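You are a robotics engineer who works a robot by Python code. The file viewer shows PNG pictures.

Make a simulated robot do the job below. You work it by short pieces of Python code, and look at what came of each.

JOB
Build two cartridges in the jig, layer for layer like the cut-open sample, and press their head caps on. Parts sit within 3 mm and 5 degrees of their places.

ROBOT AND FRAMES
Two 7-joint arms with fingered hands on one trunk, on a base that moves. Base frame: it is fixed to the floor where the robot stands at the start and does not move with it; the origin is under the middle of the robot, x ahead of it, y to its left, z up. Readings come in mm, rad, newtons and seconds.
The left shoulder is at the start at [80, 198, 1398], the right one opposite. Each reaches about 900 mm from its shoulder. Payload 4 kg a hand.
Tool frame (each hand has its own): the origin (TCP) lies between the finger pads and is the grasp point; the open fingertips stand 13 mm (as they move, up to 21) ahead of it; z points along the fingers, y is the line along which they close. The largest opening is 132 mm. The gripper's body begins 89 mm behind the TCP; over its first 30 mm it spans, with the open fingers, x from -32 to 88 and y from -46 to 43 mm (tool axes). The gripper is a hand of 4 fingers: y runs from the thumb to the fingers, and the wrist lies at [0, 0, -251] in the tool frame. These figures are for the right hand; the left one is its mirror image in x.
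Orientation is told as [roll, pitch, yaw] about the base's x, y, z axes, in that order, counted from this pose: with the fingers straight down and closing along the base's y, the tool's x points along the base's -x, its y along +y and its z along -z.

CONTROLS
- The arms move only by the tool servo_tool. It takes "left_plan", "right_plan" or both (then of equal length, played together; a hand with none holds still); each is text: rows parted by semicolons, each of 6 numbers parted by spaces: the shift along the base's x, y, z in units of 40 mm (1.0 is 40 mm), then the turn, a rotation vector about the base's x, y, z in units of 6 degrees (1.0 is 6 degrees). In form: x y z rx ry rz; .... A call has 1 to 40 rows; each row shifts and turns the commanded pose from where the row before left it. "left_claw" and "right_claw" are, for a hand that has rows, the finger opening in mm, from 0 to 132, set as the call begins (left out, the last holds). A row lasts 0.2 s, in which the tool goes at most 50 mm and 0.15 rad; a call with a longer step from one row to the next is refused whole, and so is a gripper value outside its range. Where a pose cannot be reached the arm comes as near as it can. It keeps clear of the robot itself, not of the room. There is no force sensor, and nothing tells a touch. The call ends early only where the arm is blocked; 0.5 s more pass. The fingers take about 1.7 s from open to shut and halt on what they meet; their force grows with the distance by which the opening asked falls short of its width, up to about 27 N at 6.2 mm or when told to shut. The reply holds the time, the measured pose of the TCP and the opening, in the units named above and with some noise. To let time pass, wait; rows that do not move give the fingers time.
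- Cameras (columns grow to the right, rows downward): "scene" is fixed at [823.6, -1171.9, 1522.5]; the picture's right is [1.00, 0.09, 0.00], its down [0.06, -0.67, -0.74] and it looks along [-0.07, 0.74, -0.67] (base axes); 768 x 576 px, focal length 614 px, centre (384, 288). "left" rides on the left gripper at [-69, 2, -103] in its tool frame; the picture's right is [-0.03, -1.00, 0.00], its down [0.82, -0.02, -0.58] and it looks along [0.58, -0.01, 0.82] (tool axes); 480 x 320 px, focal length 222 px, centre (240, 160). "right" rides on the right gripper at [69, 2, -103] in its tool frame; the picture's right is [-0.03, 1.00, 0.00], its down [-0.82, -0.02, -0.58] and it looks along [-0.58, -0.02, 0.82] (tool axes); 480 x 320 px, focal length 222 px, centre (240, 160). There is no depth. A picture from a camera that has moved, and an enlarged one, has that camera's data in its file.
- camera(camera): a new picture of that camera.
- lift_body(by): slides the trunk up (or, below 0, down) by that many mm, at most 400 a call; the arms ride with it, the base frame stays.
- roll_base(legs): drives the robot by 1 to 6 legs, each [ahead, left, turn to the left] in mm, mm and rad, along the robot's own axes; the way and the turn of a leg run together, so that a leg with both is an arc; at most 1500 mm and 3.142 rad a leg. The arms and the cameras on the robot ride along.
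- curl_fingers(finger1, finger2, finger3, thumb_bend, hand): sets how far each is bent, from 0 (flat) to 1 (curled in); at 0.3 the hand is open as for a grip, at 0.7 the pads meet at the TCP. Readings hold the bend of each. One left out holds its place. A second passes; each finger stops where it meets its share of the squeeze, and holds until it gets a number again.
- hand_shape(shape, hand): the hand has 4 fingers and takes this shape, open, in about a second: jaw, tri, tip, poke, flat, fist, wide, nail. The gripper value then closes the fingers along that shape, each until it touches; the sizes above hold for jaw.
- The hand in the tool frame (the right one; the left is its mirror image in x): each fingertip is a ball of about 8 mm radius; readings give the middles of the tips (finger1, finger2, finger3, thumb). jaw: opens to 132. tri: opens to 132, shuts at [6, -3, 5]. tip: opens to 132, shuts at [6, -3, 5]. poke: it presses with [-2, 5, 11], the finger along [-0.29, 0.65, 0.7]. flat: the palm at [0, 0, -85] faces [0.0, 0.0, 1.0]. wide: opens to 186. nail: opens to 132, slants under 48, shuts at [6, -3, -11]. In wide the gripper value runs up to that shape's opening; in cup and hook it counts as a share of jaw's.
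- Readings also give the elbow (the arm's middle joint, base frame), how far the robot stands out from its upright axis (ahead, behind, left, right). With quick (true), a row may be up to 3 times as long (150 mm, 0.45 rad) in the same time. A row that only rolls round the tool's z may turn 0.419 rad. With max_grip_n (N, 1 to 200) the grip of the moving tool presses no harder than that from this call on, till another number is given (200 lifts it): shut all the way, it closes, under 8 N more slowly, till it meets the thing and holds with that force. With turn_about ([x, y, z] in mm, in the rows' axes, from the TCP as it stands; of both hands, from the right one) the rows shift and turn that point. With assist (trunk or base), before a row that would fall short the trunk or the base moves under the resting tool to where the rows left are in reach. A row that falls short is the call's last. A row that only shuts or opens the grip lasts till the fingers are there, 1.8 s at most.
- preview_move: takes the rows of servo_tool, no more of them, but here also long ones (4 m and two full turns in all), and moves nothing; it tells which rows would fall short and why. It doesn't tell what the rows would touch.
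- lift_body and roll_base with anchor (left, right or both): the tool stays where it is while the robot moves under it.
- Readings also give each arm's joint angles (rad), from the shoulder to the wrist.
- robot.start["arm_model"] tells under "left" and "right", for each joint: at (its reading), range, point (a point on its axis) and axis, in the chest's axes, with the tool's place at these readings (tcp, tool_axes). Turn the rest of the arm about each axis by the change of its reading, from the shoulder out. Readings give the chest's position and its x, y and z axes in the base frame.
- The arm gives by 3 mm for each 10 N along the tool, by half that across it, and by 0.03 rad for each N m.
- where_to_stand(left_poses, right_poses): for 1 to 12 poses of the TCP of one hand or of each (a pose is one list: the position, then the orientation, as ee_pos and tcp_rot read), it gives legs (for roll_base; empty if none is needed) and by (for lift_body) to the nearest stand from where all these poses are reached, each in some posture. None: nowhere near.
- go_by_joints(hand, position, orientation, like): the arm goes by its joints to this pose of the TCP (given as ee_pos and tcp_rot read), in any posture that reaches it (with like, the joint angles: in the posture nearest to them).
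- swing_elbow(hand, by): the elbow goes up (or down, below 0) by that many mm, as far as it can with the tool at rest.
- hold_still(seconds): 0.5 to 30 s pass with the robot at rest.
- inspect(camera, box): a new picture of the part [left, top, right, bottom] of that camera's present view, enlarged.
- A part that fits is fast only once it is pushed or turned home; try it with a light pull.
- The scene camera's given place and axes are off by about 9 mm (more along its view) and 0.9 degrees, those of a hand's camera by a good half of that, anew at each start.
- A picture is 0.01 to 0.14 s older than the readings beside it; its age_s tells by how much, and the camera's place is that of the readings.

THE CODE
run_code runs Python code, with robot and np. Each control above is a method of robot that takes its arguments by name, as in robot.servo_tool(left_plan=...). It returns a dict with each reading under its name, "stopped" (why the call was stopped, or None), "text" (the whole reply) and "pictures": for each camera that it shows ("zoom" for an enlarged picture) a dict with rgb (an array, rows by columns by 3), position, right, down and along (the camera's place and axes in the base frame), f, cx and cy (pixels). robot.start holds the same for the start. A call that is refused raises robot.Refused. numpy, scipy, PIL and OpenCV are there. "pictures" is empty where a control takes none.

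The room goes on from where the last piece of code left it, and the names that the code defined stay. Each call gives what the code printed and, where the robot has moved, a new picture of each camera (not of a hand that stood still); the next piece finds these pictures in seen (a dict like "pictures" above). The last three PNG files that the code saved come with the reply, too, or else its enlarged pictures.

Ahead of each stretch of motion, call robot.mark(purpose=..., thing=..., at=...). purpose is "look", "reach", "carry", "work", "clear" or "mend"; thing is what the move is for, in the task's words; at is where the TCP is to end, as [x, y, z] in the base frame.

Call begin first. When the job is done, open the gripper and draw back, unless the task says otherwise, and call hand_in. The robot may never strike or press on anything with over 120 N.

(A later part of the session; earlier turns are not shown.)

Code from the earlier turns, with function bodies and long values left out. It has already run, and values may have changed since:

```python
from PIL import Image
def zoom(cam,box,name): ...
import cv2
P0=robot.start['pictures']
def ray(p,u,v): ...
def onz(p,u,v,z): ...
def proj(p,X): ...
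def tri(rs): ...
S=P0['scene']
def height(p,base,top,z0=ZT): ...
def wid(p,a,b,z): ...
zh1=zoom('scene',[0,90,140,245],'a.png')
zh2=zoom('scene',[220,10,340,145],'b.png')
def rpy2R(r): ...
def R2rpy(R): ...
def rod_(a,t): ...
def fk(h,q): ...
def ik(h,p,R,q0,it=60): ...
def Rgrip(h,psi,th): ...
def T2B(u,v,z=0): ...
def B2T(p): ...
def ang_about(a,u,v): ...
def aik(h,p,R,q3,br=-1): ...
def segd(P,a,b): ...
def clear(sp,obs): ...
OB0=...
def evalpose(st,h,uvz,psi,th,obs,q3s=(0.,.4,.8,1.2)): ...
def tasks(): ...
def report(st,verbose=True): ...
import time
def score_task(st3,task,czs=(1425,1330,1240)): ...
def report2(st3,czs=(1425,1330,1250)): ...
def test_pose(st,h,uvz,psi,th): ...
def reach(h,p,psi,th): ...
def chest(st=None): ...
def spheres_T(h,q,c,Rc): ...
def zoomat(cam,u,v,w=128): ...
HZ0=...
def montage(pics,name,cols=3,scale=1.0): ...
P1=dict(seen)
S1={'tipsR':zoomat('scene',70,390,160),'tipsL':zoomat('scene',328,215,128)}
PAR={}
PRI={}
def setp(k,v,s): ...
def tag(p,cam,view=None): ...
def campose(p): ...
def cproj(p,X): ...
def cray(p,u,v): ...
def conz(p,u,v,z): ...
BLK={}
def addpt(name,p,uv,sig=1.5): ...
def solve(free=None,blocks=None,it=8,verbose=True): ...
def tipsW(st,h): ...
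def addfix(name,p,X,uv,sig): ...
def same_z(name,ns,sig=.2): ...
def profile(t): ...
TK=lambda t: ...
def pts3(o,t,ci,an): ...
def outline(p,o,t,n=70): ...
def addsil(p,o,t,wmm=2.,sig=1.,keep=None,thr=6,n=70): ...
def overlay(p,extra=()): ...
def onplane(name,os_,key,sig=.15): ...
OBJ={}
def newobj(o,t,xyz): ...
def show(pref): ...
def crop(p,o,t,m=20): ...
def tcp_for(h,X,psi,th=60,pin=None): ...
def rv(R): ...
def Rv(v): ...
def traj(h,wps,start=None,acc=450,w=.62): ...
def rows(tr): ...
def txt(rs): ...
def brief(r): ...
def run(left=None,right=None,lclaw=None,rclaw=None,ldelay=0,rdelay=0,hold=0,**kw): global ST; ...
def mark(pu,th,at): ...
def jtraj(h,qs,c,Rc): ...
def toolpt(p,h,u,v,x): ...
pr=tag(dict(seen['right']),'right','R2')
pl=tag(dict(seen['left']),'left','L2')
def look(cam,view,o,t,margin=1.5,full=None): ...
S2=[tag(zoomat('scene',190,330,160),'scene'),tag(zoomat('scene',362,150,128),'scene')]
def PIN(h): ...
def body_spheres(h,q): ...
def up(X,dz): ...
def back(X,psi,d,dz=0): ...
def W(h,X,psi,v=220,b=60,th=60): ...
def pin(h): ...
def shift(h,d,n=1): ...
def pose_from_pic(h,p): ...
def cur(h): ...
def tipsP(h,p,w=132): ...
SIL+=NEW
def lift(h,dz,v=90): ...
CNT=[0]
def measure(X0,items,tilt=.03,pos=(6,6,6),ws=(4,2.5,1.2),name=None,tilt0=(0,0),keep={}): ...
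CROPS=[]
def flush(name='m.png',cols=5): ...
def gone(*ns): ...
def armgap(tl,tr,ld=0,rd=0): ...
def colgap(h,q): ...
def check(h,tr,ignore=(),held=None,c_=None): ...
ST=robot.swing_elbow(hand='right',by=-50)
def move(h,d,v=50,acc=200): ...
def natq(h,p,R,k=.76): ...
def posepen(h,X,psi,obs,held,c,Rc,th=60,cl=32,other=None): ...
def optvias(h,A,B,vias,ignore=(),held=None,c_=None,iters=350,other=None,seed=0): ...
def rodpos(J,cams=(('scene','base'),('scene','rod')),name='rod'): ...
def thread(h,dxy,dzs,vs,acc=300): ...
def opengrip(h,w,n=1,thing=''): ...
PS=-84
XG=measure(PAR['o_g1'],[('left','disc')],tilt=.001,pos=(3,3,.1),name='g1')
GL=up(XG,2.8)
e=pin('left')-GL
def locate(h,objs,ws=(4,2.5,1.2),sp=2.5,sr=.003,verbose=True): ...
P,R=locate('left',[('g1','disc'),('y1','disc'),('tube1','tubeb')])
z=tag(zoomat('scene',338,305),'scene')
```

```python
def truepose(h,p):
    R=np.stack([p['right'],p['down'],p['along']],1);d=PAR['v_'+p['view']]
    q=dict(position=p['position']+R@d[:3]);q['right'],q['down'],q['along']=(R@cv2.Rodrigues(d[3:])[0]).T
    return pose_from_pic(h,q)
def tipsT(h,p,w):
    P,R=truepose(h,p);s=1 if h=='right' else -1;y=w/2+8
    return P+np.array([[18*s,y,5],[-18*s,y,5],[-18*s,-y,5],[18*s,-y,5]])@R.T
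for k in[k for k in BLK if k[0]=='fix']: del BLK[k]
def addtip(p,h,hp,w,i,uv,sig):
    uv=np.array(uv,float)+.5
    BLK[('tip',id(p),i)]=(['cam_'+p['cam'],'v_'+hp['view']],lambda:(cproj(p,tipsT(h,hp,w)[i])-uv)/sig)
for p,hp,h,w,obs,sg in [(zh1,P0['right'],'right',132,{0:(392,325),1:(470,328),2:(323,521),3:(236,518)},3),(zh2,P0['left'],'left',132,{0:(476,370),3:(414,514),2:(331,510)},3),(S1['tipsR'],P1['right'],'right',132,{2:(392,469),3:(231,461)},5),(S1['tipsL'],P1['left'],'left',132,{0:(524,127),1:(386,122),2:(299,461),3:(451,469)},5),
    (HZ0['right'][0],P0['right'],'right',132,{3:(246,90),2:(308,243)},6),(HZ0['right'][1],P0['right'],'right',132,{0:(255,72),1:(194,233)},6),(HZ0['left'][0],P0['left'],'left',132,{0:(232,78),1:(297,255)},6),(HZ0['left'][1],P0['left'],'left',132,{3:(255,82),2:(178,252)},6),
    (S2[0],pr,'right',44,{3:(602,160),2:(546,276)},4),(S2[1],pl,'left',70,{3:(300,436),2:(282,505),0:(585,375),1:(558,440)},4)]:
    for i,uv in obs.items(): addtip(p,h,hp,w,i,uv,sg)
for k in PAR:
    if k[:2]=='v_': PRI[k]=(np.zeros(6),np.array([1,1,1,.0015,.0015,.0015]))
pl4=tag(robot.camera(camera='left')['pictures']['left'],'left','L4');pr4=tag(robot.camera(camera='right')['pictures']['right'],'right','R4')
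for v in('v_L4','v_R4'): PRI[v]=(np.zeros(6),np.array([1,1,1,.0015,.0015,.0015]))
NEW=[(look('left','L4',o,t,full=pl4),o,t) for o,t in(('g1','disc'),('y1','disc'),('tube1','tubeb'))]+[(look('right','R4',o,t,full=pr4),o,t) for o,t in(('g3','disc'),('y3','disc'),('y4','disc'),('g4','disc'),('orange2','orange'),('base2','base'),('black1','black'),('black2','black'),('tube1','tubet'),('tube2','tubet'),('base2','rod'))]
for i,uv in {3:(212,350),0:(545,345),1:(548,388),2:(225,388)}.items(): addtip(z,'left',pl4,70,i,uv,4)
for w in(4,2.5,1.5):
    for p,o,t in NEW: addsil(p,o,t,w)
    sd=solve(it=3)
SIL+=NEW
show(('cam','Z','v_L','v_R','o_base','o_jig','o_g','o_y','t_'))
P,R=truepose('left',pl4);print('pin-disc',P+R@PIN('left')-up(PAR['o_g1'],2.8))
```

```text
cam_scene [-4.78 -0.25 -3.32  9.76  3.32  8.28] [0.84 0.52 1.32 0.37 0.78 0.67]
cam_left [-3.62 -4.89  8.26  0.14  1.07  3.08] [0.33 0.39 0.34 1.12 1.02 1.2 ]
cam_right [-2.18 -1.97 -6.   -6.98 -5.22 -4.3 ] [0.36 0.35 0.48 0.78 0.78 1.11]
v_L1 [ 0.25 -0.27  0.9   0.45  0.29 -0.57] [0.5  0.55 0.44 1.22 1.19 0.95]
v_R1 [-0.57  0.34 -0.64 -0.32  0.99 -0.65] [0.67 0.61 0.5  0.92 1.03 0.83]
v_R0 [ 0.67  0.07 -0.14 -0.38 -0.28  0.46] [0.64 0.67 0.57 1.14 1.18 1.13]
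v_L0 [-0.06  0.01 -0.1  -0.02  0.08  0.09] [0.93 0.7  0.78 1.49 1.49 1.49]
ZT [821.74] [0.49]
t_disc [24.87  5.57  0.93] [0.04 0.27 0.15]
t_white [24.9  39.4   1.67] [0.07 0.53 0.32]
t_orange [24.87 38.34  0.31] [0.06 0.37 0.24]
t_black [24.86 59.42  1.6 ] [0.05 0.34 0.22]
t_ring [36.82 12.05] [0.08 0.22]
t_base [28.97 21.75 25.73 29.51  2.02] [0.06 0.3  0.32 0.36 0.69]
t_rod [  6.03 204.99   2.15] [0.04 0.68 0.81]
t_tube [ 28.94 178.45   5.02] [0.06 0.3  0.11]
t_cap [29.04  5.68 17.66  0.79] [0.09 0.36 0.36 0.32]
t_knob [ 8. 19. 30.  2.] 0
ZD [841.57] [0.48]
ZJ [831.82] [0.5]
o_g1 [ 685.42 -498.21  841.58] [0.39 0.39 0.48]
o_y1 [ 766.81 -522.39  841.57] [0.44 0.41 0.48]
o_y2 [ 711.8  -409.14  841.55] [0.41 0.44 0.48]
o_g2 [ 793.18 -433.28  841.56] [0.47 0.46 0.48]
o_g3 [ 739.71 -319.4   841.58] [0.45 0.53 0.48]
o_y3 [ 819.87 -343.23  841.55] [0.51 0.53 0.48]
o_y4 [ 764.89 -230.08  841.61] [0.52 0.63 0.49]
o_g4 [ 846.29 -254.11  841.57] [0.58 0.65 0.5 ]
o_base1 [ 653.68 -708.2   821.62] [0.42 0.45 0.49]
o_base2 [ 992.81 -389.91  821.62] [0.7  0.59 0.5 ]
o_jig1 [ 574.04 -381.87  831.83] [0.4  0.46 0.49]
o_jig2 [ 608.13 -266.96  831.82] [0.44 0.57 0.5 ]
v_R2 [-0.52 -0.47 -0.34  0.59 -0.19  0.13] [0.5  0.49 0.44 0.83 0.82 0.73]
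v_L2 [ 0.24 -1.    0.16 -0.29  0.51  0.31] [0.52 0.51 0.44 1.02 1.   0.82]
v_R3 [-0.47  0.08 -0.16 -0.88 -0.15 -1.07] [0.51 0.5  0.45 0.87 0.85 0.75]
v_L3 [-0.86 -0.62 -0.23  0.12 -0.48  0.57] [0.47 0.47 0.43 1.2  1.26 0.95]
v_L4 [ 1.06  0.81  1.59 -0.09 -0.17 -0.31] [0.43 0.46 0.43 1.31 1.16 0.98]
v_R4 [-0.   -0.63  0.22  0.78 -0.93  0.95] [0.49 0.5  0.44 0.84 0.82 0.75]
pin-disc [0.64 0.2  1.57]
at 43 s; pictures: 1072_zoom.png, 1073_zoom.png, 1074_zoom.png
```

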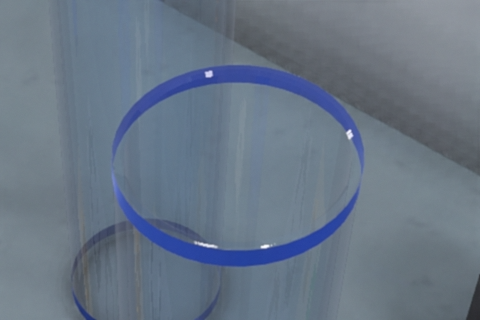

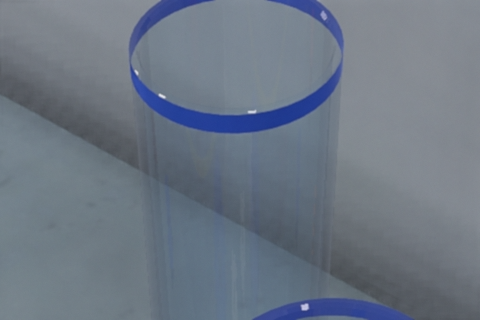

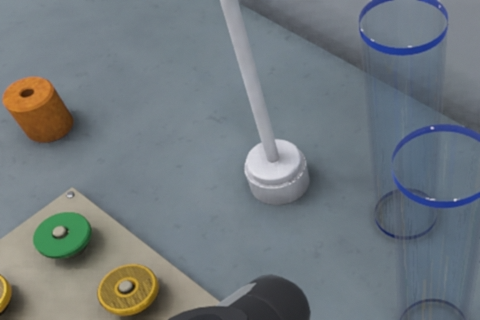

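```python
ZT=PAR['ZT'][0];ZJ=PAR['ZJ'][0];J1=PAR['o_jig1'].copy();J2=PAR['o_jig2'].copy();RODH=205.;ZB=ZJ+29.7
STATIC={o:t for o,t in OBJ.items() if o not in('y2','white1','base1','sample','pink','g1')}
EST={'left':truepose('left',pl4),'right':truepose('right',pr4)}
def picpose(h): return pose_from_pic(h,robot.camera(camera=h)['pictures'][h])
def cur(h): return EST[h]
_run=run
def run(left=None,right=None,lclaw=None,rclaw=None,ldelay=0,rdelay=0,hold=0,**kw):
    global ST
    R_={}
    if left is not None: R_['left']=[np.zeros(6)]*ldelay+rows(left)
    if right is not None: R_['right']=[np.zeros(6)]*rdelay+rows(right)
    n=max(len(v) for v in R_.values())+hold
    for k in R_: R_[k]+=[np.zeros(6)]*(n-len(R_[k]))
    for s in range(0,n,40):
        a={k+'_plan':txt(v[s:s+40]) for k,v in R_.items()}
        if s==0:
            if lclaw is not None: a['left_claw']=float(lclaw)
            if rclaw is not None: a['right_claw']=float(rclaw)
        ST=robot.servo_tool(**a,**kw)
        if ST['stopped']: break
    print('t',ST['t'],'stopped',ST['stopped'],'chest',ST['chest position'])
    ex=[l for l in ST['text'].split('\n') if not l.startswith(('t:','left_','right_','trunk tr','robot x','stands','chest','left joints','right joints'))]
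    if ex: print('  !!',ex)
    for h,tr in(('left',left),('right',right)):
        if tr is None: continue
        p,R=picpose(h);m=.6*p+.4*np.array(ST[h+'_ee_pos']);e=m-tr[-1][0]
        print('  ',h,'w',ST[h+'_width'],'q',np.array(ST[h+'_joint angles']),'read-aim',e)
        EST[h]=(m,R) if np.linalg.norm(e)>4 else (tr[-1][0]+.4*e,R);AIM[h]=tr[-1][0]
    if ST['stopped'] or ex: raise RuntimeError('move ended early')
    return ST
AIM={}
def handmask(h,P,R,w,held=None):
    sp=[]
    for x in(-18,18):
        for y in(-1,1):
            t=w/2+8;K=np.array([[x,y*30,-88],[x,y*(49+.11*t),-48],[x,y*(26+.54*t),-17],[x,y*t,5]])
            for a,b,r in zip(K[:-1],K[1:],(14,14,10)):
                for s in np.linspace(0,1,6): sp.append([*(P+R@(a+(b-a)*s)),r])
    if held is not None: sp+=held
    return np.array(sp)
def mkkeep(p,sp,extra=None):
    o,Rm=campose(p)
    def keep(U,N,c1,c2):
        D=np.c_[(U-[p['cx'],p['cy']])/p['f'],np.ones(len(U))]@Rm.T;D/=np.linalg.norm(D,axis=1)[:,None]
        V=sp[:,:3]-o;t=D@V.T;d=np.sqrt(np.maximum((V**2).sum(1)[None]-t**2,0));k=~((d<sp[:,3][None])&(t>0)).any(1)
        return k if extra is None else k&extra(U,N,c1,c2)
    return keep
HT={'disc':5.6,'white':39.4,'orange':39.4,'black':59.5,'cap':18,'tube':178.5,'base':30}
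def observe(h,held=None,rod=None,nmax=5,scene=True,show=True,items=None,tilt=.03,lean0=(0,0)):
    """held=(type,foot guess); rod=(foot guess, [(cam,type)..]). Fits the hand's true pose and these together."""
    CNT[0]+=1;v='x%d'%CNT[0];full=tag(robot.camera(camera=h)['pictures'][h],h,v);setp('v_'+v,np.zeros(6),[1.]*3+[.0015]*3)
    P,R=pose_from_pic(h,full);w=ST[h+'_width'];sp=handmask(h,P,R,w);sp2=sp
    if held: 
        rr=31 if held[0] in('cap','tube','base') else 28
        sp2=np.vstack([sp]+[[*up(held[1],z),rr] for z in np.linspace(0,HT[held[0]],8)])
    oh='left' if h=='right' else 'right';c,Rc=chest();so=body_spheres(oh,np.array(ST[oh+'_joint angles']));so[:,:3]=so[:,:3]@Rc.T+c
    ss=np.array([[*up(PAR['o_sample'],z),33] for z in range(0,230,20)]);sp2=np.vstack([sp2,so,ss])
    cand=[]
    for o,t in STATIC.items():
        for t in({'tube':['tubeb','tubet'],'base':['base']}.get(t,[t])):
            X=PAR['o_'+o][:3]+[0,0,profile(t)[-1][1]];d=(X-full['position'])@full['along']
            if d<60 or d>620: continue
            _,_,_,_,_,U,N=outline(full,o,t,30);k=mkkeep(full,sp2)(U,N,None,None)&(U>4).all(1)&(U<[476,316]).all(1)
            if k.mean()>.45: cand.append((d/k.mean(),o,t))
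    L=[(look(h,v,o,t,full=full),o,t,sp2,None) for _,o,t in sorted(cand)[:nmax]];ns=len(L);free={'v_'+v};names={}
    Sf=tag(dict(S),'scene');spS=np.vstack([sp,so])
    if held:
        o='h%d'%CNT[0];setp('o_'+o,[*held[1][:3],*lean0],[5,5,5,tilt,tilt]);free.add('o_'+o);names['held']=o
        for cam,t in items or ([(h,held[0])]+([('scene',held[0])] if scene else [])):
            L.append((look(cam,v if cam==h else None,o,t,full=full if cam==h else Sf),o,t,sp if cam==h else spS,None))
    if rod:
        o='r%d'%CNT[0];setp('o_'+o,[*rod[0][:3],0,0],[1,1,.1,.001,.001]);free.add('o_'+o);names['rod']=o
        for cam,t,ex in rod[1]:
            L.append((look(cam,v if cam==h else None,o,t,full=full if cam==h else Sf),o,t,sp if cam==h else spS,ex))
    for w_ in(3.5,2,1.1):
        ks=[addsil(p,o,t,w_,keep=mkkeep(p,m,ex)) for p,o,t,m,ex in L];s=solve(free=free,blocks=[k for k in ks if k in BLK],it=4)
    res=['%s:%s'%(k[1][:6]+'/'+k[2],('%.1f'%np.median(np.abs(BLK[k][1]()))) if k in BLK else '-') for k in ks]
    for k in ks: BLK.pop(k,None)
    Pt,Rt=truepose(h,full);EST[h]=(Pt,Rt)
    print(h,'true-given',Pt-P,'true-aim',Pt-AIM.get(h,Pt),'sd',s['v_'+v][:3],res)
    if show: CROPS.extend(crop(p,o,t) for p,o,t,_,_ in L[ns if show is True else 0:])
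    out={}
    for n,o in names.items():
        out[n]=PAR['o_'+o].copy();print('  ',n,out[n][:3],'lean',np.degrees(out[n][3:]),'sd',s['o_'+o][:3])
    if held: print('   pin-held',pin(h)-out['held'][:3])
    return out
mark('reach','green disc',cur('left')[0])
run(left=shift('left',[-.5,-.2,-1.1]),lclaw=43)
o=observe('left',held=('disc',PAR['o_g1']),show='all');flush(cols=7)
```

```text
t 43.6 stopped None chest [148.0, -342.7, 1397.1]
   left w 45.1 q [-0.33  0.33  0.35  0.53  1.5  -1.23  0.21] read-aim [-0.69  0.9  -1.66]
left true-given [ 0.4  -0.93  1.35] true-aim [-0.48  0.19 -0.13] sd [0.21 0.22 0.24] ['y1/disc:0.0', 'tube1/tubeb:0.2', 'h17/disc:0.1', 'h17/disc:0.1']
   held [ 684.94 -498.26  841.6 ] lean [ 0.06 -0.05] sd [0.14 0.15 0.16]
   pin-held [0.15 0.24 3.13]
at 44 s; pictures: scene, left, m.png
```

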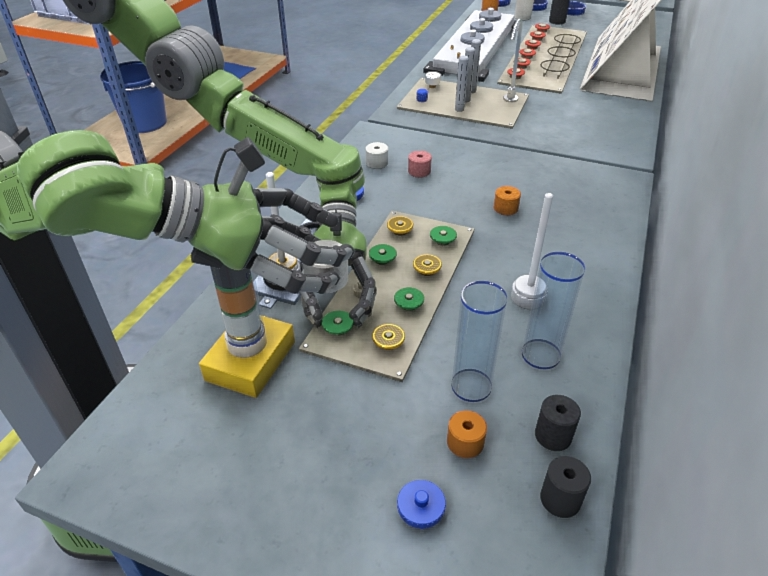

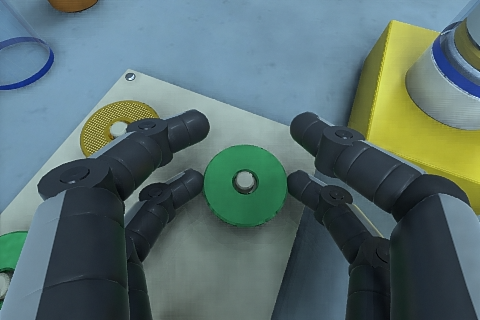

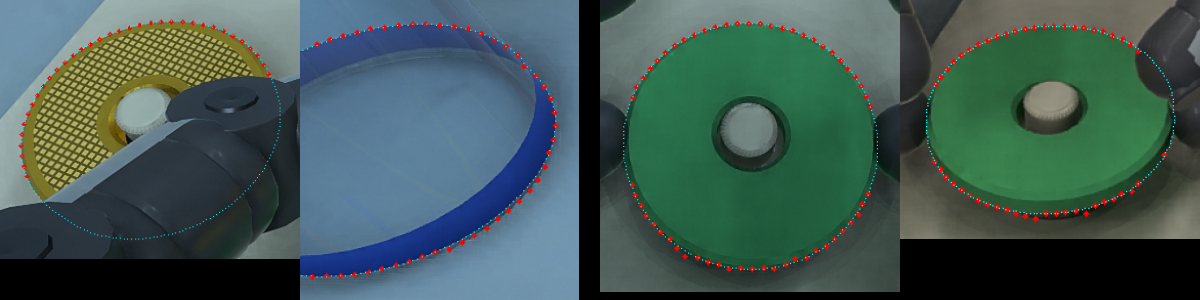

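```python
WAITL=np.array([715,-300,1050.])
p0=pin('left')
tl=traj('left',[W('left',up(p0,22),PS,80,12),W('left',WAITL,-65,220)])
HW=up(J1,RODH+6+26.5)
tr=traj('right',[W('right',(742,-550,1118),25,200,60),W('right',(718,-460,1112),25,200,50),W('right',HW+[25,-12,12],25,200,25),W('right',HW,25,80)])
check('left',tl,held=(25,4));check('right',tr,held=(25,27),ignore=('J1',));armgap(tl,tr,rd=4)
mark('carry','white block to the rod (right hand), green disc toward the jig (left hand)',tr[-1][0])
run(left=tl,right=tr,rdelay=4)
KUP=lambda U,N,c1,c2:N[:,1]<.3
KSIDE=lambda U,N,c1,c2:(np.abs(N[:,0])>.8)
def rodspec(J,h=None): return (J,[('scene','rod',KSIDE),('scene','base',lambda U,N,c1,c2:(np.abs(N[:,0])>.8)&(N[:,1]<.3))])
o=observe('right',held=('white',pin('right')-[0,0,26.5]),rod=rodspec(J1))
print('held - rod tip',o['held'][:3]-up(o['rod'],RODH));flush()
```

```text
left 10 rows; least clearance 41 J1 at 5 held (71, 'J1s')
   every row is in reach
   col 142 139 128 113 100 89 79 77 72 72 72 
   q2 0.3 0.2 0.0 -0.1 -0.2 -0.2 -0.2 | q5 1.5 1.5 1.4 1.4 1.5 1.5 1.5 | q6 -1.2 -1.3 -1.4 -1.6 -1.7 -1.7 -1.7
right 12 rows; least clearance 60 sample at 1 held (108, 'sample')
   every row is in reach
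   col 37 37 37 38 33 21 3 16 30 46 60 69 73 
   q2 -0.4 -0.5 -0.5 -0.7 -1.0 -1.1 -1.1 -1.1 | q5 1.4 1.3 1.1 0.9 0.7 0.4 0.3 0.3 | q6 -1.7 -1.6 -1.5 -1.4 -1.2 -1.0 -1.0 -1.0
arm gap (49, 13)
t 47.3 stopped None chest [145.9, -341.1, 1395.6]
   left w 43.9 q [ 0.08 -0.27  1.07  1.05  1.5  -1.72  0.94] read-aim [1.12 0.68 0.39]
   right w 43.5 q [-0.4  -1.06  0.92  2.05  0.3  -1.01  1.81] read-aim [-0.74 -0.1  -0.04]
right true-given [0.5  0.77 0.06] true-aim [-0.22  0.28  0.2 ] sd [0.28 0.24 0.15] ['tube1/tubeb:0.0', 'y4/disc:0.1', 'white2/white:0.1', 'y3/disc:0.0', 'g4/disc:0.1', 'h18/white:0.1', 'h18/white:0.1', 'r18/rod:0.1', 'r18/base:0.1']
   held [ 574.34 -381.24 1042.49] lean [0.78 0.68] sd [0.21 0.3  0.23]
   rod [ 574.07 -381.56  831.83] lean [0.01 0.  ] sd [0.22 0.69 0.1 ]
   pin-held [-0.5  -0.33 27.03]
held - rod tip [0.27 0.32 5.66]
at 47 s; pictures: scene, right, left, m.png
```

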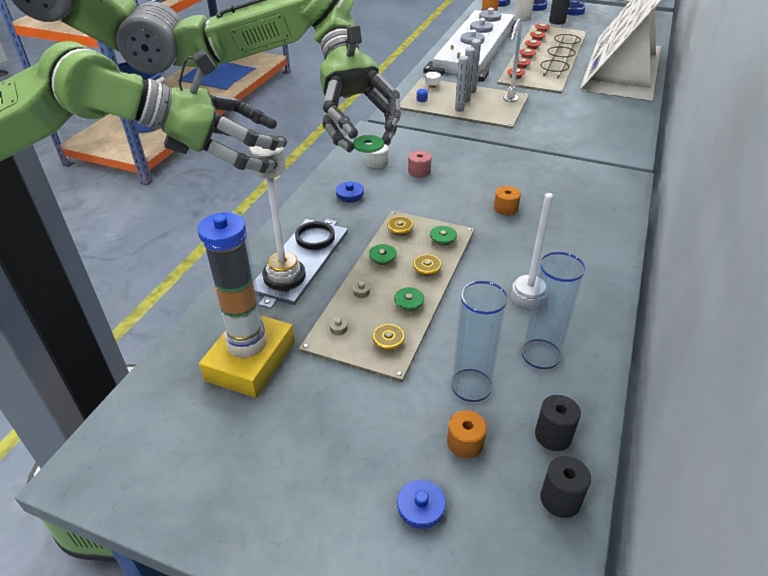

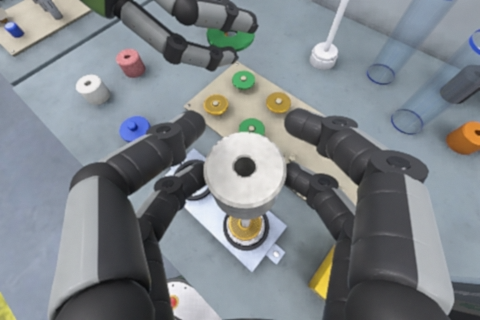

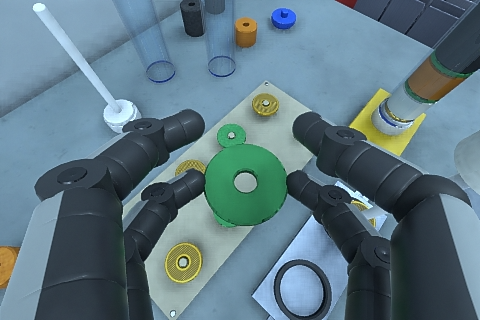

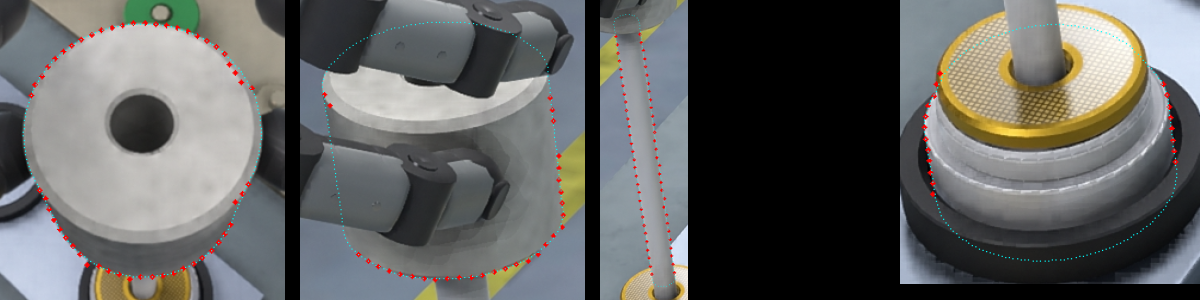

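```python
def slide(h,o,zseat,top,gap=.3,aim=None,vmax=130):
    p,R=cur(h);d=np.r_[((aim if aim is not None else o['rod'])[:2]-o['held'][:2]),0];dz=zseat+gap-o['held'][2];d0=top-o['held'][2]
    wp=[(p+d+[0,0,min(-1,d0+3)],R,25,1)]
    if dz<d0-30: wp+=[(p+d+[0,0,d0-7],R,28,2),(p+d+[0,0,dz+10],R,vmax,2)]
    return traj(h,wp+[(p+d+[0,0,dz],R,32,0)],acc=300)
STK1=ZB+5.8
tr=slide('right',o,STK1,ZJ+RODH)
check('right',tr,ignore=('J1','J1s'))
mark('carry','white block, down the rod',tr[-1][0]);run(right=tr)
o=observe('right',held=('white',pin('right')-[0,0,27]));print('held - seat',o['held'][:3]-[*J1[:2],STK1])
CROPS.append(cv2.resize(zoomat('scene',282,250)['rgb'],(400,300)));flush()
```

```text
right 12 rows; least clearance 75 sample at 12 held (999, None)
   every row is in reach
   col 71 71 71 71 71 71 71 71 71 71 71 71 71 
   q2 -1.1 -1.1 -1.1 -1.1 -1.1 -1.1 -1.1 -1.1 | q5 0.3 0.3 0.3 0.3 0.2 0.2 0.2 0.2 | q6 -1.0 -1.0 -0.9 -0.7 -0.5 -0.4 -0.3 -0.3
t 50.1 stopped None chest [146.4, -340.7, 1393.1]
   right w 43.9 q [-0.39 -0.83  0.57  1.72  0.2  -0.47  1.59] read-aim [ 0.71 -0.61 -0.28]
right true-given [0.31 0.44 0.53] true-aim [ 0.88 -0.2   0.22] sd [0.22 0.2  0.11] ['y1/disc:0.1', 'g2/disc:0.1', 'g3/disc:0.1', 'cap2/cap:0.1', 'y4/disc:0.2', 'h19/white:0.3', 'h19/white:0.2']
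   held [ 574.02 -382.1   868.1 ] lean [2.36 0.87] sd [0.24 0.28 0.22]
   pin-held [ 0.41  0.   26.78]
held - seat [-0.02 -0.23  0.78]
at 50 s; pictures: scene, right, m.png
```

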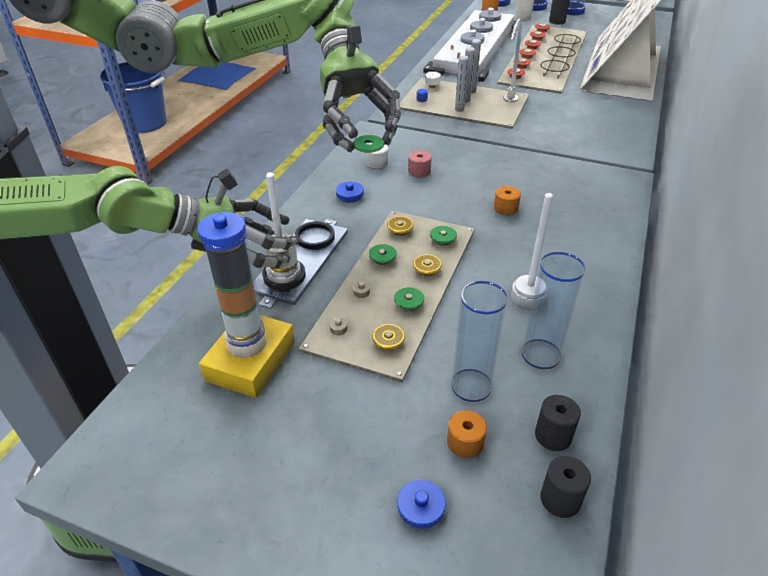

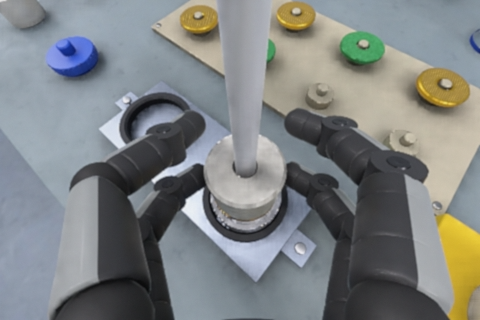

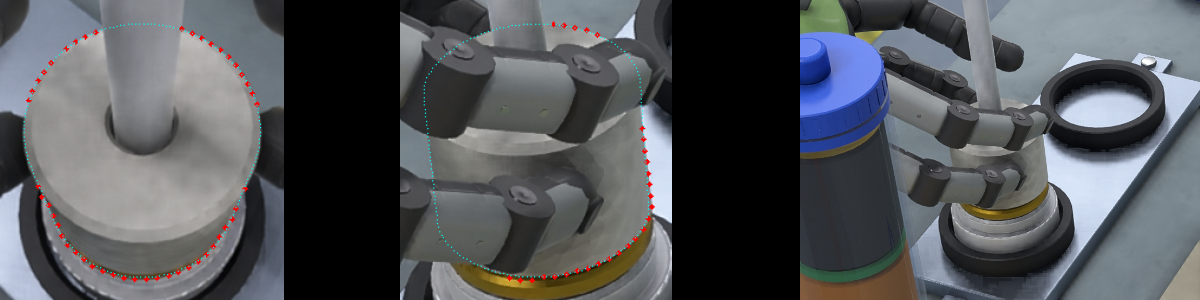

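```python
c,Rc=chest()
def options(h,X,ign,dxs=(0,),czs=(1395,),psis=range(-30,61,15),th=60,extra={}):
    obs={k:v for k,v in {**OB0,**extra}.items() if k not in ign}
    for dx in dxs:
        for cz in czs:
            cc=np.array([c[0]+dx,c[1],cz]);out=[]
            for psi in psis:
                p,R=tcp_for(h,X,psi,th);q=natq(h,Rc.T@(p-cc),Rc.T@R)
                if q is None: continue
                cl=clear(spheres_T(h,q,cc,Rc),obs);lt=np.linalg.norm(fk(h,q)[2][5]-fk(h,q)[2][1])
                out.append('%d:%d%s/lt%d/q6%.1f/c%d'%(psi,cl[0],cl[1][:4],lt,q[5],colgap(h,q)))
            print('  dx',dx,'z',cz,' '.join(out))
for n,dz,ign in(('orange1',27,['orange1']),('black1',42,['orange1','black1']),('tube1',155,['orange1','black1','tube1']),('cap1',12,['orange1','black1','tube1','cap1']),('black2',42,['orange1','black1','tube1','cap1','black2']),('tube2',155,['orange1','black1','tube1','cap1','black2','tube2'])):
    print(n);options('right',up(PAR['o_'+n],dz),ign,dxs=(0,),czs=(1395,1320));options('right',up(PAR['o_'+n],dz),ign,dxs=(70,140))
```

```text
orange1
  dx 0 z 1395 -30:-48samp/lt623/q6-0.5/c178 -15:-37samp/lt613/q6-0.2/c163 0:-2samp/lt619/q6-0.4/c175 15:12cap1/lt640/q6-0.7/c215
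  dx 0 z 1320 -30:-48samp/lt578/q6-0.7/c141 -15:-33samp/lt567/q6-0.5/c134 0:-1samp/lt573/q6-0.6/c143 15:12cap1/lt596/q6-0.9/c167 30:15tube/lt631/q6-1.1/c214
  dx 70 z 1395 -30:-48samp/lt572/q6-0.5/c107 -15:-40samp/lt564/q6-0.3/c105 0:-10samp/lt571/q6-0.5/c112 15:8samp/lt593/q6-0.8/c137 30:15tube/lt626/q6-1.1/c182
  dx 140 z 1395 -30:-48samp/lt525/q6-0.5/c57 -15:-46samp/lt519/q6-0.4/c55 0:-21samp/lt528/q6-0.6/c65 15:-9samp/lt550/q6-1.0/c86 30:3samp/lt583/q6-1.3/c120 45:20cap1/lt624/q6-1.6/c174
black1
  dx 0 z 1395 
  dx 0 z 1320 
  dx 70 z 1395 
  dx 140 z 1395 -30:-44samp/lt606/q6-0.4/c160 -15:-34samp/lt602/q6-0.3/c156 0:0samp/lt615/q6-0.6/c172 15:19blac/lt642/q6-0.8/c225
tube1
  dx 0 z 1395 -30:-1samp/lt558/q6-1.0/c132 -15:-21samp/lt537/q6-0.8/c116 0:-25samp/lt534/q6-0.7/c119 15:-17samp/lt548/q6-0.9/c137 30:1samp/lt579/q6-1.1/c166 45:33samp/lt620/q6-1.4/c213
  dx 0 z 1320 -30:-10samp/lt525/q6-1.2/c127 -15:-39samp/lt503/q6-1.0/c111 0:-48samp/lt499/q6-1.0/c114 15:-33samp/lt515/q6-1.1/c132 30:-12samp/lt547/q6-1.3/c162 45:8samp/lt591/q6-1.5/c199 60:59tube/lt641/q6-1.7/c259
  dx 70 z 1395 -30:-8samp/lt499/q6-1.0/c77 -15:-28samp/lt478/q6-0.8/c63 0:-32samp/lt476/q6-0.8/c66 15:-29samp/lt491/q6-1.0/c84 30:-18samp/lt522/q6-1.3/c113 45:2samp/lt563/q6-1.5/c153 60:43samp/lt611/q6-1.8/c201
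  dx 140 z 1395 -30:-13samp/lt442/q6-1.1/c42 -15:-29samp/lt423/q6-0.8/c20 0:-32samp/lt421/q6-0.8/c20 15:-33samp/lt437/q6-1.0/c37 30:-33samp/lt468/q6-1.3/c64 45:-16samp/lt509/q6-1.7/c100 60:4samp/lt556/q6-1.9/c145
cap1
  dx 0 z 1395 -30:2samp/lt609/q6-0.3/c154 -15:40samp/lt609/q6-0.3/c154 0:66samp/lt624/q6-0.6/c175
  dx 0 z 1320 -30:0samp/lt560/q6-0.5/c125 -15:42samp/lt560/q6-0.5/c125 0:69samp/lt577/q6-0.8/c138 15:89samp/lt608/q6-1.1/c171
  dx 70 z 1395 -30:-4samp/lt563/q6-0.3/c98 -15:29samp/lt566/q6-0.4/c97 0:49samp/lt583/q6-0.7/c113 15:67samp/lt613/q6-1.1/c148
  dx 140 z 1395 -30:-14samp/lt523/q6-0.3/c51 -15:12samp/lt528/q6-0.5/c52 0:25samp/lt548/q6-0.9/c69 15:38samp/lt579/q6-1.2/c99 30:58samp/lt617/q6-1.5/c146
black2
  dx 0 z 1395 
  dx 0 z 1320 
  dx 70 z 1395 -15:-34samp/lt638/q6-0.2/c209 0:-12samp/lt641/q6-0.3/c221
  dx 140 z 1395 -30:-48samp/lt596/q6-0.6/c139 -15:-54samp/lt584/q6-0.3/c130 0:-51samp/lt589/q6-0.4/c139 15:-23samp/lt609/q6-0.8/c165 30:48samp/lt641/q6-1.0/c222
tube2
  dx 0 z 1395 -15:40samp/lt636/q6-0.5/c217 0:11samp/lt625/q6-0.4/c207 15:20samp/lt633/q6-0.5/c223
  dx 0 z 1320 -30:39base/lt635/q6-1.0/c225 -15:0samp/lt607/q6-0.8/c198 0:-32samp/lt596/q6-0.7/c191 15:-34samp/lt604/q6-0.8/c204 30:0samp/lt630/q6-0.9/c236
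  dx 70 z 1395 -30:38samp/lt601/q6-1.0/c166 -15:2samp/lt574/q6-0.8/c143 0:-26samp/lt563/q6-0.7/c140 15:-25samp/lt571/q6-0.7/c151 30:-5samp/lt595/q6-1.0/c180 45:51samp/lt633/q6-1.2/c229
  dx 140 z 1395 -30:8samp/lt541/q6-1.1/c111 -15:-15samp/lt514/q6-0.9/c90 0:-37samp/lt503/q6-0.7/c82 15:-44samp/lt511/q6-0.8/c96 30:-26samp/lt535/q6-1.1/c123 45:-2samp/lt573/q6-1.3/c159 60:55samp/lt619/q6-1.6/c210
at 50 s; pictures: none, as the robot has not moved
```

```python
def options(h,Xs,ign,stands,psis=range(-30,76,15),th=60,extra={},mn=-5):
    obs={k:v for k,v in {**OB0,**extra}.items() if k not in ign}
    for dx,dy,cz in stands:
        cc=np.array([c[0]+dx,c[1]+dy,cz]);out=[]
        for psi in psis:
            r=[]
            for X in Xs:
                p,R=tcp_for(h,X,psi,th);q=natq(h,Rc.T@(p-cc),Rc.T@R)
                if q is None: r=None;break
                cl=clear(spheres_T(h,q,cc,Rc),obs);lt=np.linalg.norm(fk(h,q)[2][5]-fk(h,q)[2][1]);r.append((cl,lt,q,colgap(h,q)))
            if r and min(x[0] for x in r)[0]>mn and min(x[3] for x in r)>5:
                cl=min(x[0] for x in r);out.append('%d:%d%s/L%d/%.1f-%.1f/%.1f'%(psi,cl[0],cl[1][:2],max(x[1] for x in r),min(-x[2][5] for x in r),max(-x[2][5] for x in r),max(abs(x[2][6]) for x in r)))
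        print('  ',th,(dx,dy,cz),' '.join(out))
SS=[(0,0,1395),(20,-90,1395),(20,-150,1395)]
ign=[]
for n,dz,zs,ths in(('orange1',27,(940,1070),(60,45)),('black1',42,(1001,1085),(60,45)),('tube1',155,(1009,1199),(60,45)),('cap1',12,(1038,1060),(45,30))):
    ign.append(n)
    for th in ths:
        print(n,'pick');options('right',[up(PAR['o_'+n],dz)],ign,SS+([(90,-90,1395),(20,-90,1290)] if n=='black1' else []),th=th)
        print(n,'place');options('right',[[*J1[:2],z] for z in zs],ign+['J1','J1s'],SS,th=th)
```

```text
orange1 pick
   60 (0, 0, 1395) 0:-2sa/L619/0.4-0.4/0.5 15:12ca/L640/0.7-0.7/0.1
   60 (20, -90, 1395) 0:8tu/L589/0.3-0.3/1.1 15:12ca/L602/0.6-0.6/0.4 30:15tu/L629/0.9-0.9/0.1
   60 (20, -150, 1395) -15:0sa/L593/0.5-0.5/2.8 0:8tu/L585/0.3-0.3/1.6 15:12ca/L593/0.5-0.5/0.6 30:15tu/L616/0.8-0.8/0.2
orange1 place
   60 (0, 0, 1395) -30:102sa/L438/1.9-2.2/2.8 0:90sa/L373/1.2-1.4/3.0 15:80sa/L356/0.6-1.1/2.4 30:73sa/L355/0.6-1.1/1.6 45:45sa/L369/1.0-1.3/1.1
   60 (20, -90, 1395) -30:102sa/L490/2.1-2.4/2.5 -15:97sa/L449/1.8-2.0/2.9 15:80sa/L384/1.0-1.3/2.9 30:73sa/L370/0.6-1.0/2.2 45:45sa/L370/0.6-1.1/1.5 60:-1sa/L387/1.0-1.3/1.1
   60 (20, -150, 1395) -30:102sa/L535/2.2-2.5/2.4 -15:97sa/L491/1.9-2.1/2.8 15:80sa/L417/1.2-1.4/3.0 30:73sa/L396/0.7-1.1/2.5 45:45sa/L390/0.6-1.0/1.7 60:-1sa/L400/0.9-1.2/1.3
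orange1 pick
   45 (0, 0, 1395) 15:8tu/L639/0.8-0.8/0.7
   45 (20, -90, 1395) 0:5tu/L590/0.7-0.7/1.5 15:8tu/L601/0.8-0.8/1.0 30:10tu/L623/1.0-1.0/0.6
   45 (20, -150, 1395) -15:0tu/L593/0.8-0.8/2.3 0:5tu/L587/0.7-0.7/1.7 15:8tu/L593/0.8-0.8/1.2 30:10tu/L611/0.9-0.9/0.8 45:15tu/L639/1.1-1.1/0.4
orange1 place
   45 (0, 0, 1395) -30:97sa/L407/1.9-2.3/2.8 0:89sa/L352/1.3-1.7/2.7 15:81sa/L339/1.0-1.5/2.3 30:78sa/L338/1.0-1.5/1.8 45:44sa/L349/1.2-1.7/1.5 60:8sa/L371/1.5-2.0/1.4
   45 (20, -90, 1395) -30:97sa/L457/2.1-2.6/2.5 -15:95sa/L422/1.8-2.2/2.9 15:81sa/L368/1.3-1.7/2.6 30:78sa/L356/1.1-1.5/2.2 45:44sa/L357/1.1-1.6/1.8 60:8sa/L371/1.3-1.7/1.5
   45 (20, -150, 1395) -30:97sa/L502/2.2-2.6/2.4 -15:95sa/L465/1.9-2.3/2.8 15:81sa/L404/1.4-1.8/2.8 30:78sa/L387/1.2-1.6/2.4 45:44sa/L382/1.1-1.6/2.0 60:8sa/L391/1.2-1.7/1.7
black1 pick
   60 (0, 0, 1395) 
   60 (20, -90, 1395) 
   60 (20, -150, 1395) 
   60 (90, -90, 1395) -15:4bl/L621/0.2-0.2/2.1 0:11bl/L625/0.4-0.4/0.6 15:19bl/L645/0.7-0.7/0.1
   60 (20, -90, 1290) -15:4bl/L622/0.5-0.5/2.0 0:11bl/L625/0.5-0.5/1.1
black1 place
   60 (0, 0, 1395) -30:102sa/L396/2.0-2.2/2.8 0:90sa/L324/1.2-1.5/3.0 15:80sa/L305/0.8-1.1/2.3 30:73sa/L303/0.8-1.1/1.6 45:47sa/L319/1.1-1.4/1.2
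   60 (20, -90, 1395) -30:102sa/L454/2.2-2.4/2.5 -15:97sa/L409/1.9-2.1/2.9 15:80sa/L337/1.1-1.3/2.8 30:73sa/L320/0.8-1.1/2.2 45:47sa/L321/0.8-1.1/1.5 60:11sa/L340/1.2-1.4/1.2
   60 (20, -150, 1395) -30:102sa/L502/2.3-2.5/2.4 -15:97sa/L454/2.0-2.2/2.8 15:80sa/L374/1.3-1.5/2.9 30:73sa/L350/0.9-1.2/2.4 45:47sa/L343/0.8-1.1/1.8 60:11sa/L355/1.0-1.3/1.3
black1 pick
   45 (0, 0, 1395) 
   45 (20, -90, 1395) 
   45 (20, -150, 1395) 
   45 (90, -90, 1395) -30:6bl/L637/0.7-0.7/2.5 -15:4bl/L628/0.6-0.6/1.9 0:10bl/L631/0.6-0.6/1.2
   45 (20, -90, 1290) -15:4bl/L642/0.7-0.7/1.9 0:10bl/L644/0.7-0.7/1.3
black1 place
   45 (0, 0, 1395) -30:97sa/L371/2.1-2.4/2.8 0:89sa/L310/1.5-1.8/2.7 15:81sa/L294/1.2-1.6/2.3 30:78sa/L293/1.2-1.6/1.9 45:61sa/L306/1.4-1.7/1.6 60:41sa/L331/1.7-2.0/1.4 75:29sa/L364/2.0-2.3/1.4
   45 (20, -90, 1395) -30:97sa/L425/2.3-2.6/2.5 -15:95sa/L387/2.0-2.3/2.9 15:81sa/L328/1.5-1.8/2.6 30:78sa/L314/1.3-1.6/2.2 45:61sa/L315/1.3-1.6/1.8 60:41sa/L330/1.5-1.8/1.6 75:29sa/L357/1.8-2.1/1.5
   45 (20, -150, 1395) -30:97sa/L473/2.4-2.7/2.4 -15:95sa/L434/2.1-2.4/2.8 15:81sa/L368/1.6-1.9/2.8 30:78sa/L349/1.4-1.7/2.4 45:61sa/L343/1.3-1.6/2.0 60:41sa/L353/1.4-1.7/1.7 75:29sa/L375/1.6-1.9/1.5
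tube1 pick
   60 (0, 0, 1395) -30:-1sa/L558/1.0-1.0/2.7 30:1sa/L579/1.1-1.1/0.7 45:33sa/L620/1.4-1.4/0.5
   60 (20, -90, 1395) 15:0sa/L521/0.8-0.8/1.3 30:24sa/L543/1.0-1.0/0.9 45:44sa/L579/1.3-1.3/0.7 60:59tu/L625/1.5-1.5/0.4
   60 (20, -150, 1395) 15:16sa/L522/0.8-0.8/1.5 30:48sa/L538/0.9-0.9/1.0 45:65sa/L570/1.2-1.2/0.7 60:59tu/L613/1.4-1.4/0.5
tube1 place
   60 (0, 0, 1395) -30:102sa/L391/2.0-2.5/2.9 -15:97sa/L350/1.6-2.4/3.0 0:90sa/L317/1.2-1.8/3.0 15:80sa/L298/0.8-1.6/2.3 30:73sa/L296/0.8-1.6/1.9 45:48sa/L313/1.2-1.7/1.5
   60 (20, -90, 1395) -30:102sa/L449/2.3-2.7/2.6 15:80sa/L331/1.1-1.8/2.8 30:73sa/L314/0.8-1.5/2.2 45:48sa/L315/0.9-1.5/1.8 60:15sa/L334/1.2-1.8/1.6
   60 (20, -150, 1395) -30:102sa/L498/2.3-2.8/2.5 -15:97sa/L450/2.0-2.4/2.9 15:80sa/L368/1.3-1.9/2.9 30:73sa/L344/0.9-1.6/2.4 45:48sa/L337/0.8-1.6/2.0 60:15sa/L350/1.0-1.7/1.7
tube1 pick
   45 (0, 0, 1395) -30:7sa/L569/1.2-1.2/2.6 -15:-4sa/L552/1.1-1.1/2.2 15:-1sa/L561/1.2-1.2/1.4 30:15sa/L584/1.3-1.3/1.0 45:46sa/L617/1.4-1.4/0.8
   45 (20, -90, 1395) -30:-1sa/L562/1.4-1.4/2.8 15:2sa/L534/1.2-1.2/1.6 30:18sa/L552/1.3-1.3/1.2 45:44sa/L580/1.4-1.4/1.0 60:51tu/L616/1.6-1.6/0.7
   45 (20, -150, 1395) -30:7sa/L578/1.4-1.4/2.9 -15:-4sa/L552/1.3-1.3/2.5 0:3sa/L537/1.2-1.2/2.1 15:19sa/L537/1.2-1.2/1.7 30:37sa/L550/1.2-1.2/1.3 45:61sa/L574/1.4-1.4/1.0 60:51tu/L608/1.5-1.5/0.8
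tube1 place
   45 (0, 0, 1395) 0:89sa/L305/1.5-2.4/2.9 15:81sa/L289/1.3-2.2/2.5 30:78sa/L288/1.2-2.2/2.2 45:64sa/L301/1.4-2.3/2.1 60:45sa/L326/1.7-2.6/2.1
   45 (20, -90, 1395) -15:95sa/L383/2.0-2.8/2.9 15:81sa/L323/1.5-2.3/2.8 30:78sa/L309/1.3-2.2/2.5 45:64sa/L310/1.3-2.2/2.2 60:45sa/L326/1.5-2.4/2.1 75:33sa/L353/1.8-2.6/2.1
   45 (20, -150, 1395) -15:95sa/L430/2.1-2.8/2.8 15:81sa/L363/1.6-2.4/2.9 30:78sa/L344/1.4-2.3/2.6 45:64sa/L339/1.3-2.2/2.3 60:45sa/L348/1.4-2.3/2.1 75:33sa/L371/1.7-2.4/2.0
cap1 pick
   45 (0, 0, 1395) -30:3sa/L610/0.6-0.6/2.1 -15:27sa/L610/0.6-0.6/1.4 0:50sa/L622/0.8-0.8/0.9 15:80sa/L645/0.9-0.9/0.4
   45 (20, -90, 1395) -30:32sa/L576/0.8-0.8/2.3 -15:61sa/L570/0.7-0.7/1.7 0:81sa/L577/0.8-0.8/1.2 15:100sa/L595/1.0-1.0/0.8 30:119sa/L621/1.2-1.2/0.5
   45 (20, -150, 1395) -30:53sa/L571/0.9-0.9/2.5 -15:82sa/L561/0.8-0.8/2.0 0:107sa/L563/0.8-0.8/1.4 15:124sa/L576/0.9-0.9/0.9 30:143sa/L600/1.1-1.1/0.6 45:147bl/L631/1.3-1.3/0.3
cap1 place
   45 (0, 0, 1395) -30:97sa/L352/2.2-2.3/2.8 0:91sa/L287/1.6-1.7/2.7 15:81sa/L271/1.4-1.5/2.3 30:78sa/L269/1.4-1.4/1.8 45:75sa/L283/1.6-1.6/1.5 60:62sa/L310/1.8-1.9/1.3 75:50sa/L345/2.2-2.2/1.3
   45 (20, -90, 1395) -30:97sa/L409/2.4-2.5/2.5 -15:95sa/L370/2.1-2.2/2.9 15:81sa/L307/1.6-1.7/2.6 30:78sa/L292/1.4-1.5/2.2 45:76sa/L293/1.4-1.5/1.8 60:62sa/L309/1.6-1.7/1.5 75:50sa/L338/1.9-2.0/1.4
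   45 (20, -150, 1395) -30:97sa/L459/2.5-2.6/2.4 -15:95sa/L418/2.2-2.3/2.8 15:81sa/L349/1.7-1.8/2.8 30:78sa/L329/1.5-1.6/2.4 45:76sa/L323/1.5-1.5/2.0 60:62sa/L333/1.6-1.6/1.6 75:50sa/L357/1.8-1.8/1.4
cap1 pick
   30 (0, 0, 1395) -30:17sa/L634/0.9-0.9/2.0 -15:32sa/L635/0.9-0.9/1.6 0:61sa/L642/0.8-0.8/1.1
   30 (20, -90, 1395) -30:34sa/L596/1.1-1.1/2.2 -15:51sa/L593/1.1-1.1/1.8 0:68sa/L597/1.1-1.1/1.4 15:86sa/L608/1.2-1.2/1.1 30:107sa/L626/1.2-1.2/0.8
   30 (20, -150, 1395) -30:58sa/L588/1.1-1.1/2.4 -15:75sa/L582/1.1-1.1/2.0 0:92sa/L583/1.1-1.1/1.6 15:108sa/L592/1.2-1.2/1.2 30:124sa/L608/1.3-1.3/0.9 45:141bl/L628/1.3-1.3/0.6
cap1 place
   30 (0, 0, 1395) -30:92sa/L350/2.4-2.6/2.8 -15:92sa/L327/2.6-2.7/3.0 0:90sa/L308/2.1-2.2/2.8 15:84sa/L298/2.0-2.1/2.4 30:84sa/L297/2.0-2.1/2.1 45:90sa/L306/2.0-2.1/1.9 60:87sa/L323/2.2-2.3/1.7 75:79sa/L346/2.4-2.5/1.7
   30 (20, -90, 1395) -30:92sa/L399/2.6-2.8/2.5 -15:92sa/L372/2.4-2.5/2.9 15:84sa/L332/2.1-2.2/2.7 30:84sa/L323/2.0-2.1/2.4 45:90sa/L323/2.0-2.1/2.1 60:87sa/L333/2.1-2.2/1.9 75:79sa/L351/2.2-2.3/1.7
   30 (20, -150, 1395) -30:92sa/L446/2.6-2.8/2.4 -15:92sa/L418/2.4-2.5/2.8 0:90sa/L393/2.6-2.6/3.0 15:84sa/L373/2.1-2.2/2.9 30:84sa/L361/2.0-2.1/2.5 45:90sa/L358/2.0-2.1/2.2 60:87sa/L364/2.0-2.1/2.0 75:79sa/L379/2.1-2.2/1.8
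at 50 s; pictures: none, as the robot has not moved
```

```python
SS=[(0,-70,1395),(20,-90,1395),(0,-120,1395),(20,-120,1395)]
EX={'J1s':(*B2T(J1)[:2],26,960)}
print('left at rod');options('left',[[*J1[:2],z] for z in (910,1050)],['J1','J1s'],SS,psis=range(-90,1,10))
for n in('g2','y1'):
    print(n);options('left',[up(PAR['o_'+n],3)],['orange1'],SS,psis=range(-100,-29,10),extra=EX)
print('orange1');options('right',[up(PAR['o_orange1'],27)],['orange1','cap1'],SS,psis=range(10,51,5))
print('tube1');options('right',[up(PAR['o_tube1'],155)],['orange1','tube1'],SS,psis=range(20,61,10))
for p,uv in[(P0['right'],(155,57)),(P0['right'],(149,54)),(P0['right'],(160,56))]: print(conz(p,*uv,0))
print([conz(P0['left'],u,v,zz).round() for u,v,zz in[(172,140,250),(274,140,250),(176,116,60),(271,116,60),(222,98,60)]])
```

```text
left at rod
   60 (0, -70, 1395) -90:132sa/L492/2.0-2.3/1.1 -80:124sa/L466/1.8-2.1/1.0 -60:111sa/L420/1.3-1.6/1.0 -50:106sa/L403/1.0-1.3/1.0 -40:103sa/L391/0.7-1.1/1.2 -30:102sa/L385/0.4-0.9/1.6 -20:99sa/L386/0.5-1.0/2.3 -10:96sa/L393/0.8-1.1/2.9
   60 (20, -90, 1395) -90:132sa/L480/2.1-2.4/1.2 -80:124sa/L455/1.9-2.2/1.1 -50:106sa/L393/1.1-1.4/1.0 -40:103sa/L381/0.8-1.2/1.2 -30:102sa/L374/0.5-0.9/1.5 -20:99sa/L374/0.4-0.9/2.2 -10:96sa/L380/0.7-1.1/2.9
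   60 (0, -120, 1395) -90:132sa/L499/2.2-2.6/1.2 -80:124sa/L473/2.0-2.3/1.1 -30:102sa/L380/0.6-1.1/1.3 -20:99sa/L376/0.4-0.9/1.8 -10:96sa/L379/0.5-1.0/2.6 0:89sa/L388/0.9-1.2/3.0
   60 (20, -120, 1395) -90:132sa/L485/2.2-2.6/1.2 -80:124sa/L459/2.0-2.3/1.1 -30:102sa/L372/0.6-1.1/1.3 -20:99sa/L369/0.4-0.9/1.8 -10:96sa/L372/0.6-1.1/2.7 0:89sa/L381/1.1-1.3/3.0
g2
   60 (0, -70, 1395) -70:102J1/L643/1.2-1.2/0.0 -60:85J1/L619/1.0-1.0/0.2 -50:54J1/L598/0.8-0.8/0.3 -40:19J1/L582/0.6-0.6/0.5
   60 (20, -90, 1395) -70:94J1/L628/1.3-1.3/0.1 -60:79J1/L603/1.1-1.1/0.3 -50:54J1/L582/0.9-0.9/0.4 -40:19J1/L566/0.6-0.6/0.5
   60 (0, -120, 1395) -70:89J1/L644/1.3-1.3/0.0 -60:75J1/L617/1.1-1.1/0.2 -50:53J1/L595/0.9-0.9/0.3 -40:19J1/L577/0.7-0.7/0.5
   60 (20, -120, 1395) -70:83J1/L628/1.3-1.3/0.1 -60:73J1/L603/1.2-1.2/0.3 -50:52J1/L580/0.9-0.9/0.4 -40:19J1/L563/0.7-0.7/0.5
y1
   60 (0, -70, 1395) -70:30J1/L633/1.0-1.0/0.1 -60:14J1/L611/0.8-0.8/0.3
   60 (20, -90, 1395) -80:42J1/L640/1.2-1.2/0.0 -70:27J1/L615/1.1-1.1/0.2 -60:12J1/L593/0.9-0.9/0.3
   60 (0, -120, 1395) -70:20J1/L626/1.1-1.1/0.1 -60:6J1/L603/0.9-0.9/0.3
   60 (20, -120, 1395) -80:33J1/L637/1.3-1.3/0.1 -70:20J1/L611/1.2-1.2/0.2 -60:7J1/L588/1.0-1.0/0.3
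orange1
   60 (0, -70, 1395) 10:12tu/L614/0.5-0.5/0.4 15:13tu/L621/0.6-0.6/0.3 20:13tu/L629/0.7-0.7/0.2 25:14tu/L639/0.8-0.8/0.1
   60 (20, -90, 1395) 10:12tu/L596/0.5-0.5/0.6 15:13tu/L602/0.6-0.6/0.4 20:13tu/L610/0.7-0.7/0.3 25:14tu/L619/0.8-0.8/0.3 30:15tu/L629/0.9-0.9/0.1 35:17tu/L641/1.0-1.0/0.0
   60 (0, -120, 1395) 10:12tu/L606/0.4-0.4/0.6 15:13tu/L612/0.5-0.5/0.4 20:13tu/L619/0.6-0.6/0.3 25:14tu/L627/0.7-0.7/0.2 30:15tu/L637/0.8-0.8/0.1
   60 (20, -120, 1395) 10:12tu/L592/0.4-0.4/0.7 15:13tu/L597/0.5-0.5/0.5 20:13tu/L604/0.7-0.7/0.4 25:14tu/L612/0.8-0.8/0.3 30:15tu/L622/0.9-0.9/0.2 35:17tu/L633/1.0-1.0/0.1 40:19tu/L645/1.0-1.0/0.0
tube1
   60 (0, -70, 1395) 20:5sa/L545/0.9-0.9/1.1 30:20sa/L563/1.0-1.0/0.9 40:34sa/L587/1.2-1.2/0.7 50:58sa/L615/1.4-1.4/0.5
   60 (20, -90, 1395) 20:8sa/L526/0.9-0.9/1.1 30:24sa/L543/1.0-1.0/0.9 40:36sa/L566/1.2-1.2/0.7 50:54sa/L594/1.4-1.4/0.6 60:59tu/L625/1.5-1.5/0.4
   60 (0, -120, 1395) 20:19sa/L542/0.8-0.8/1.2 30:38sa/L557/1.0-1.0/0.9 40:50sa/L579/1.1-1.1/0.7 50:66tu/L605/1.3-1.3/0.6 60:59tu/L636/1.4-1.4/0.4
   60 (20, -120, 1395) 20:18sa/L525/0.8-0.8/1.2 30:36sa/L540/1.0-1.0/1.0 40:46sa/L561/1.2-1.2/0.8 50:63sa/L588/1.3-1.3/0.6 60:59tu/L618/1.5-1.5/0.5
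[ 417.45 -800.19    0.  ]
[ 404.34 -824.27    0.  ]
[ 413.81 -776.4     0.  ]
[array([102., 221., 250.]), array([ 113., -219.,  250.]), array([127., 245.,  60.]), array([ 139., -225.,   60.]), array([224.,  15.,  60.])]
at 50 s; pictures: none, as the robot has not moved
```

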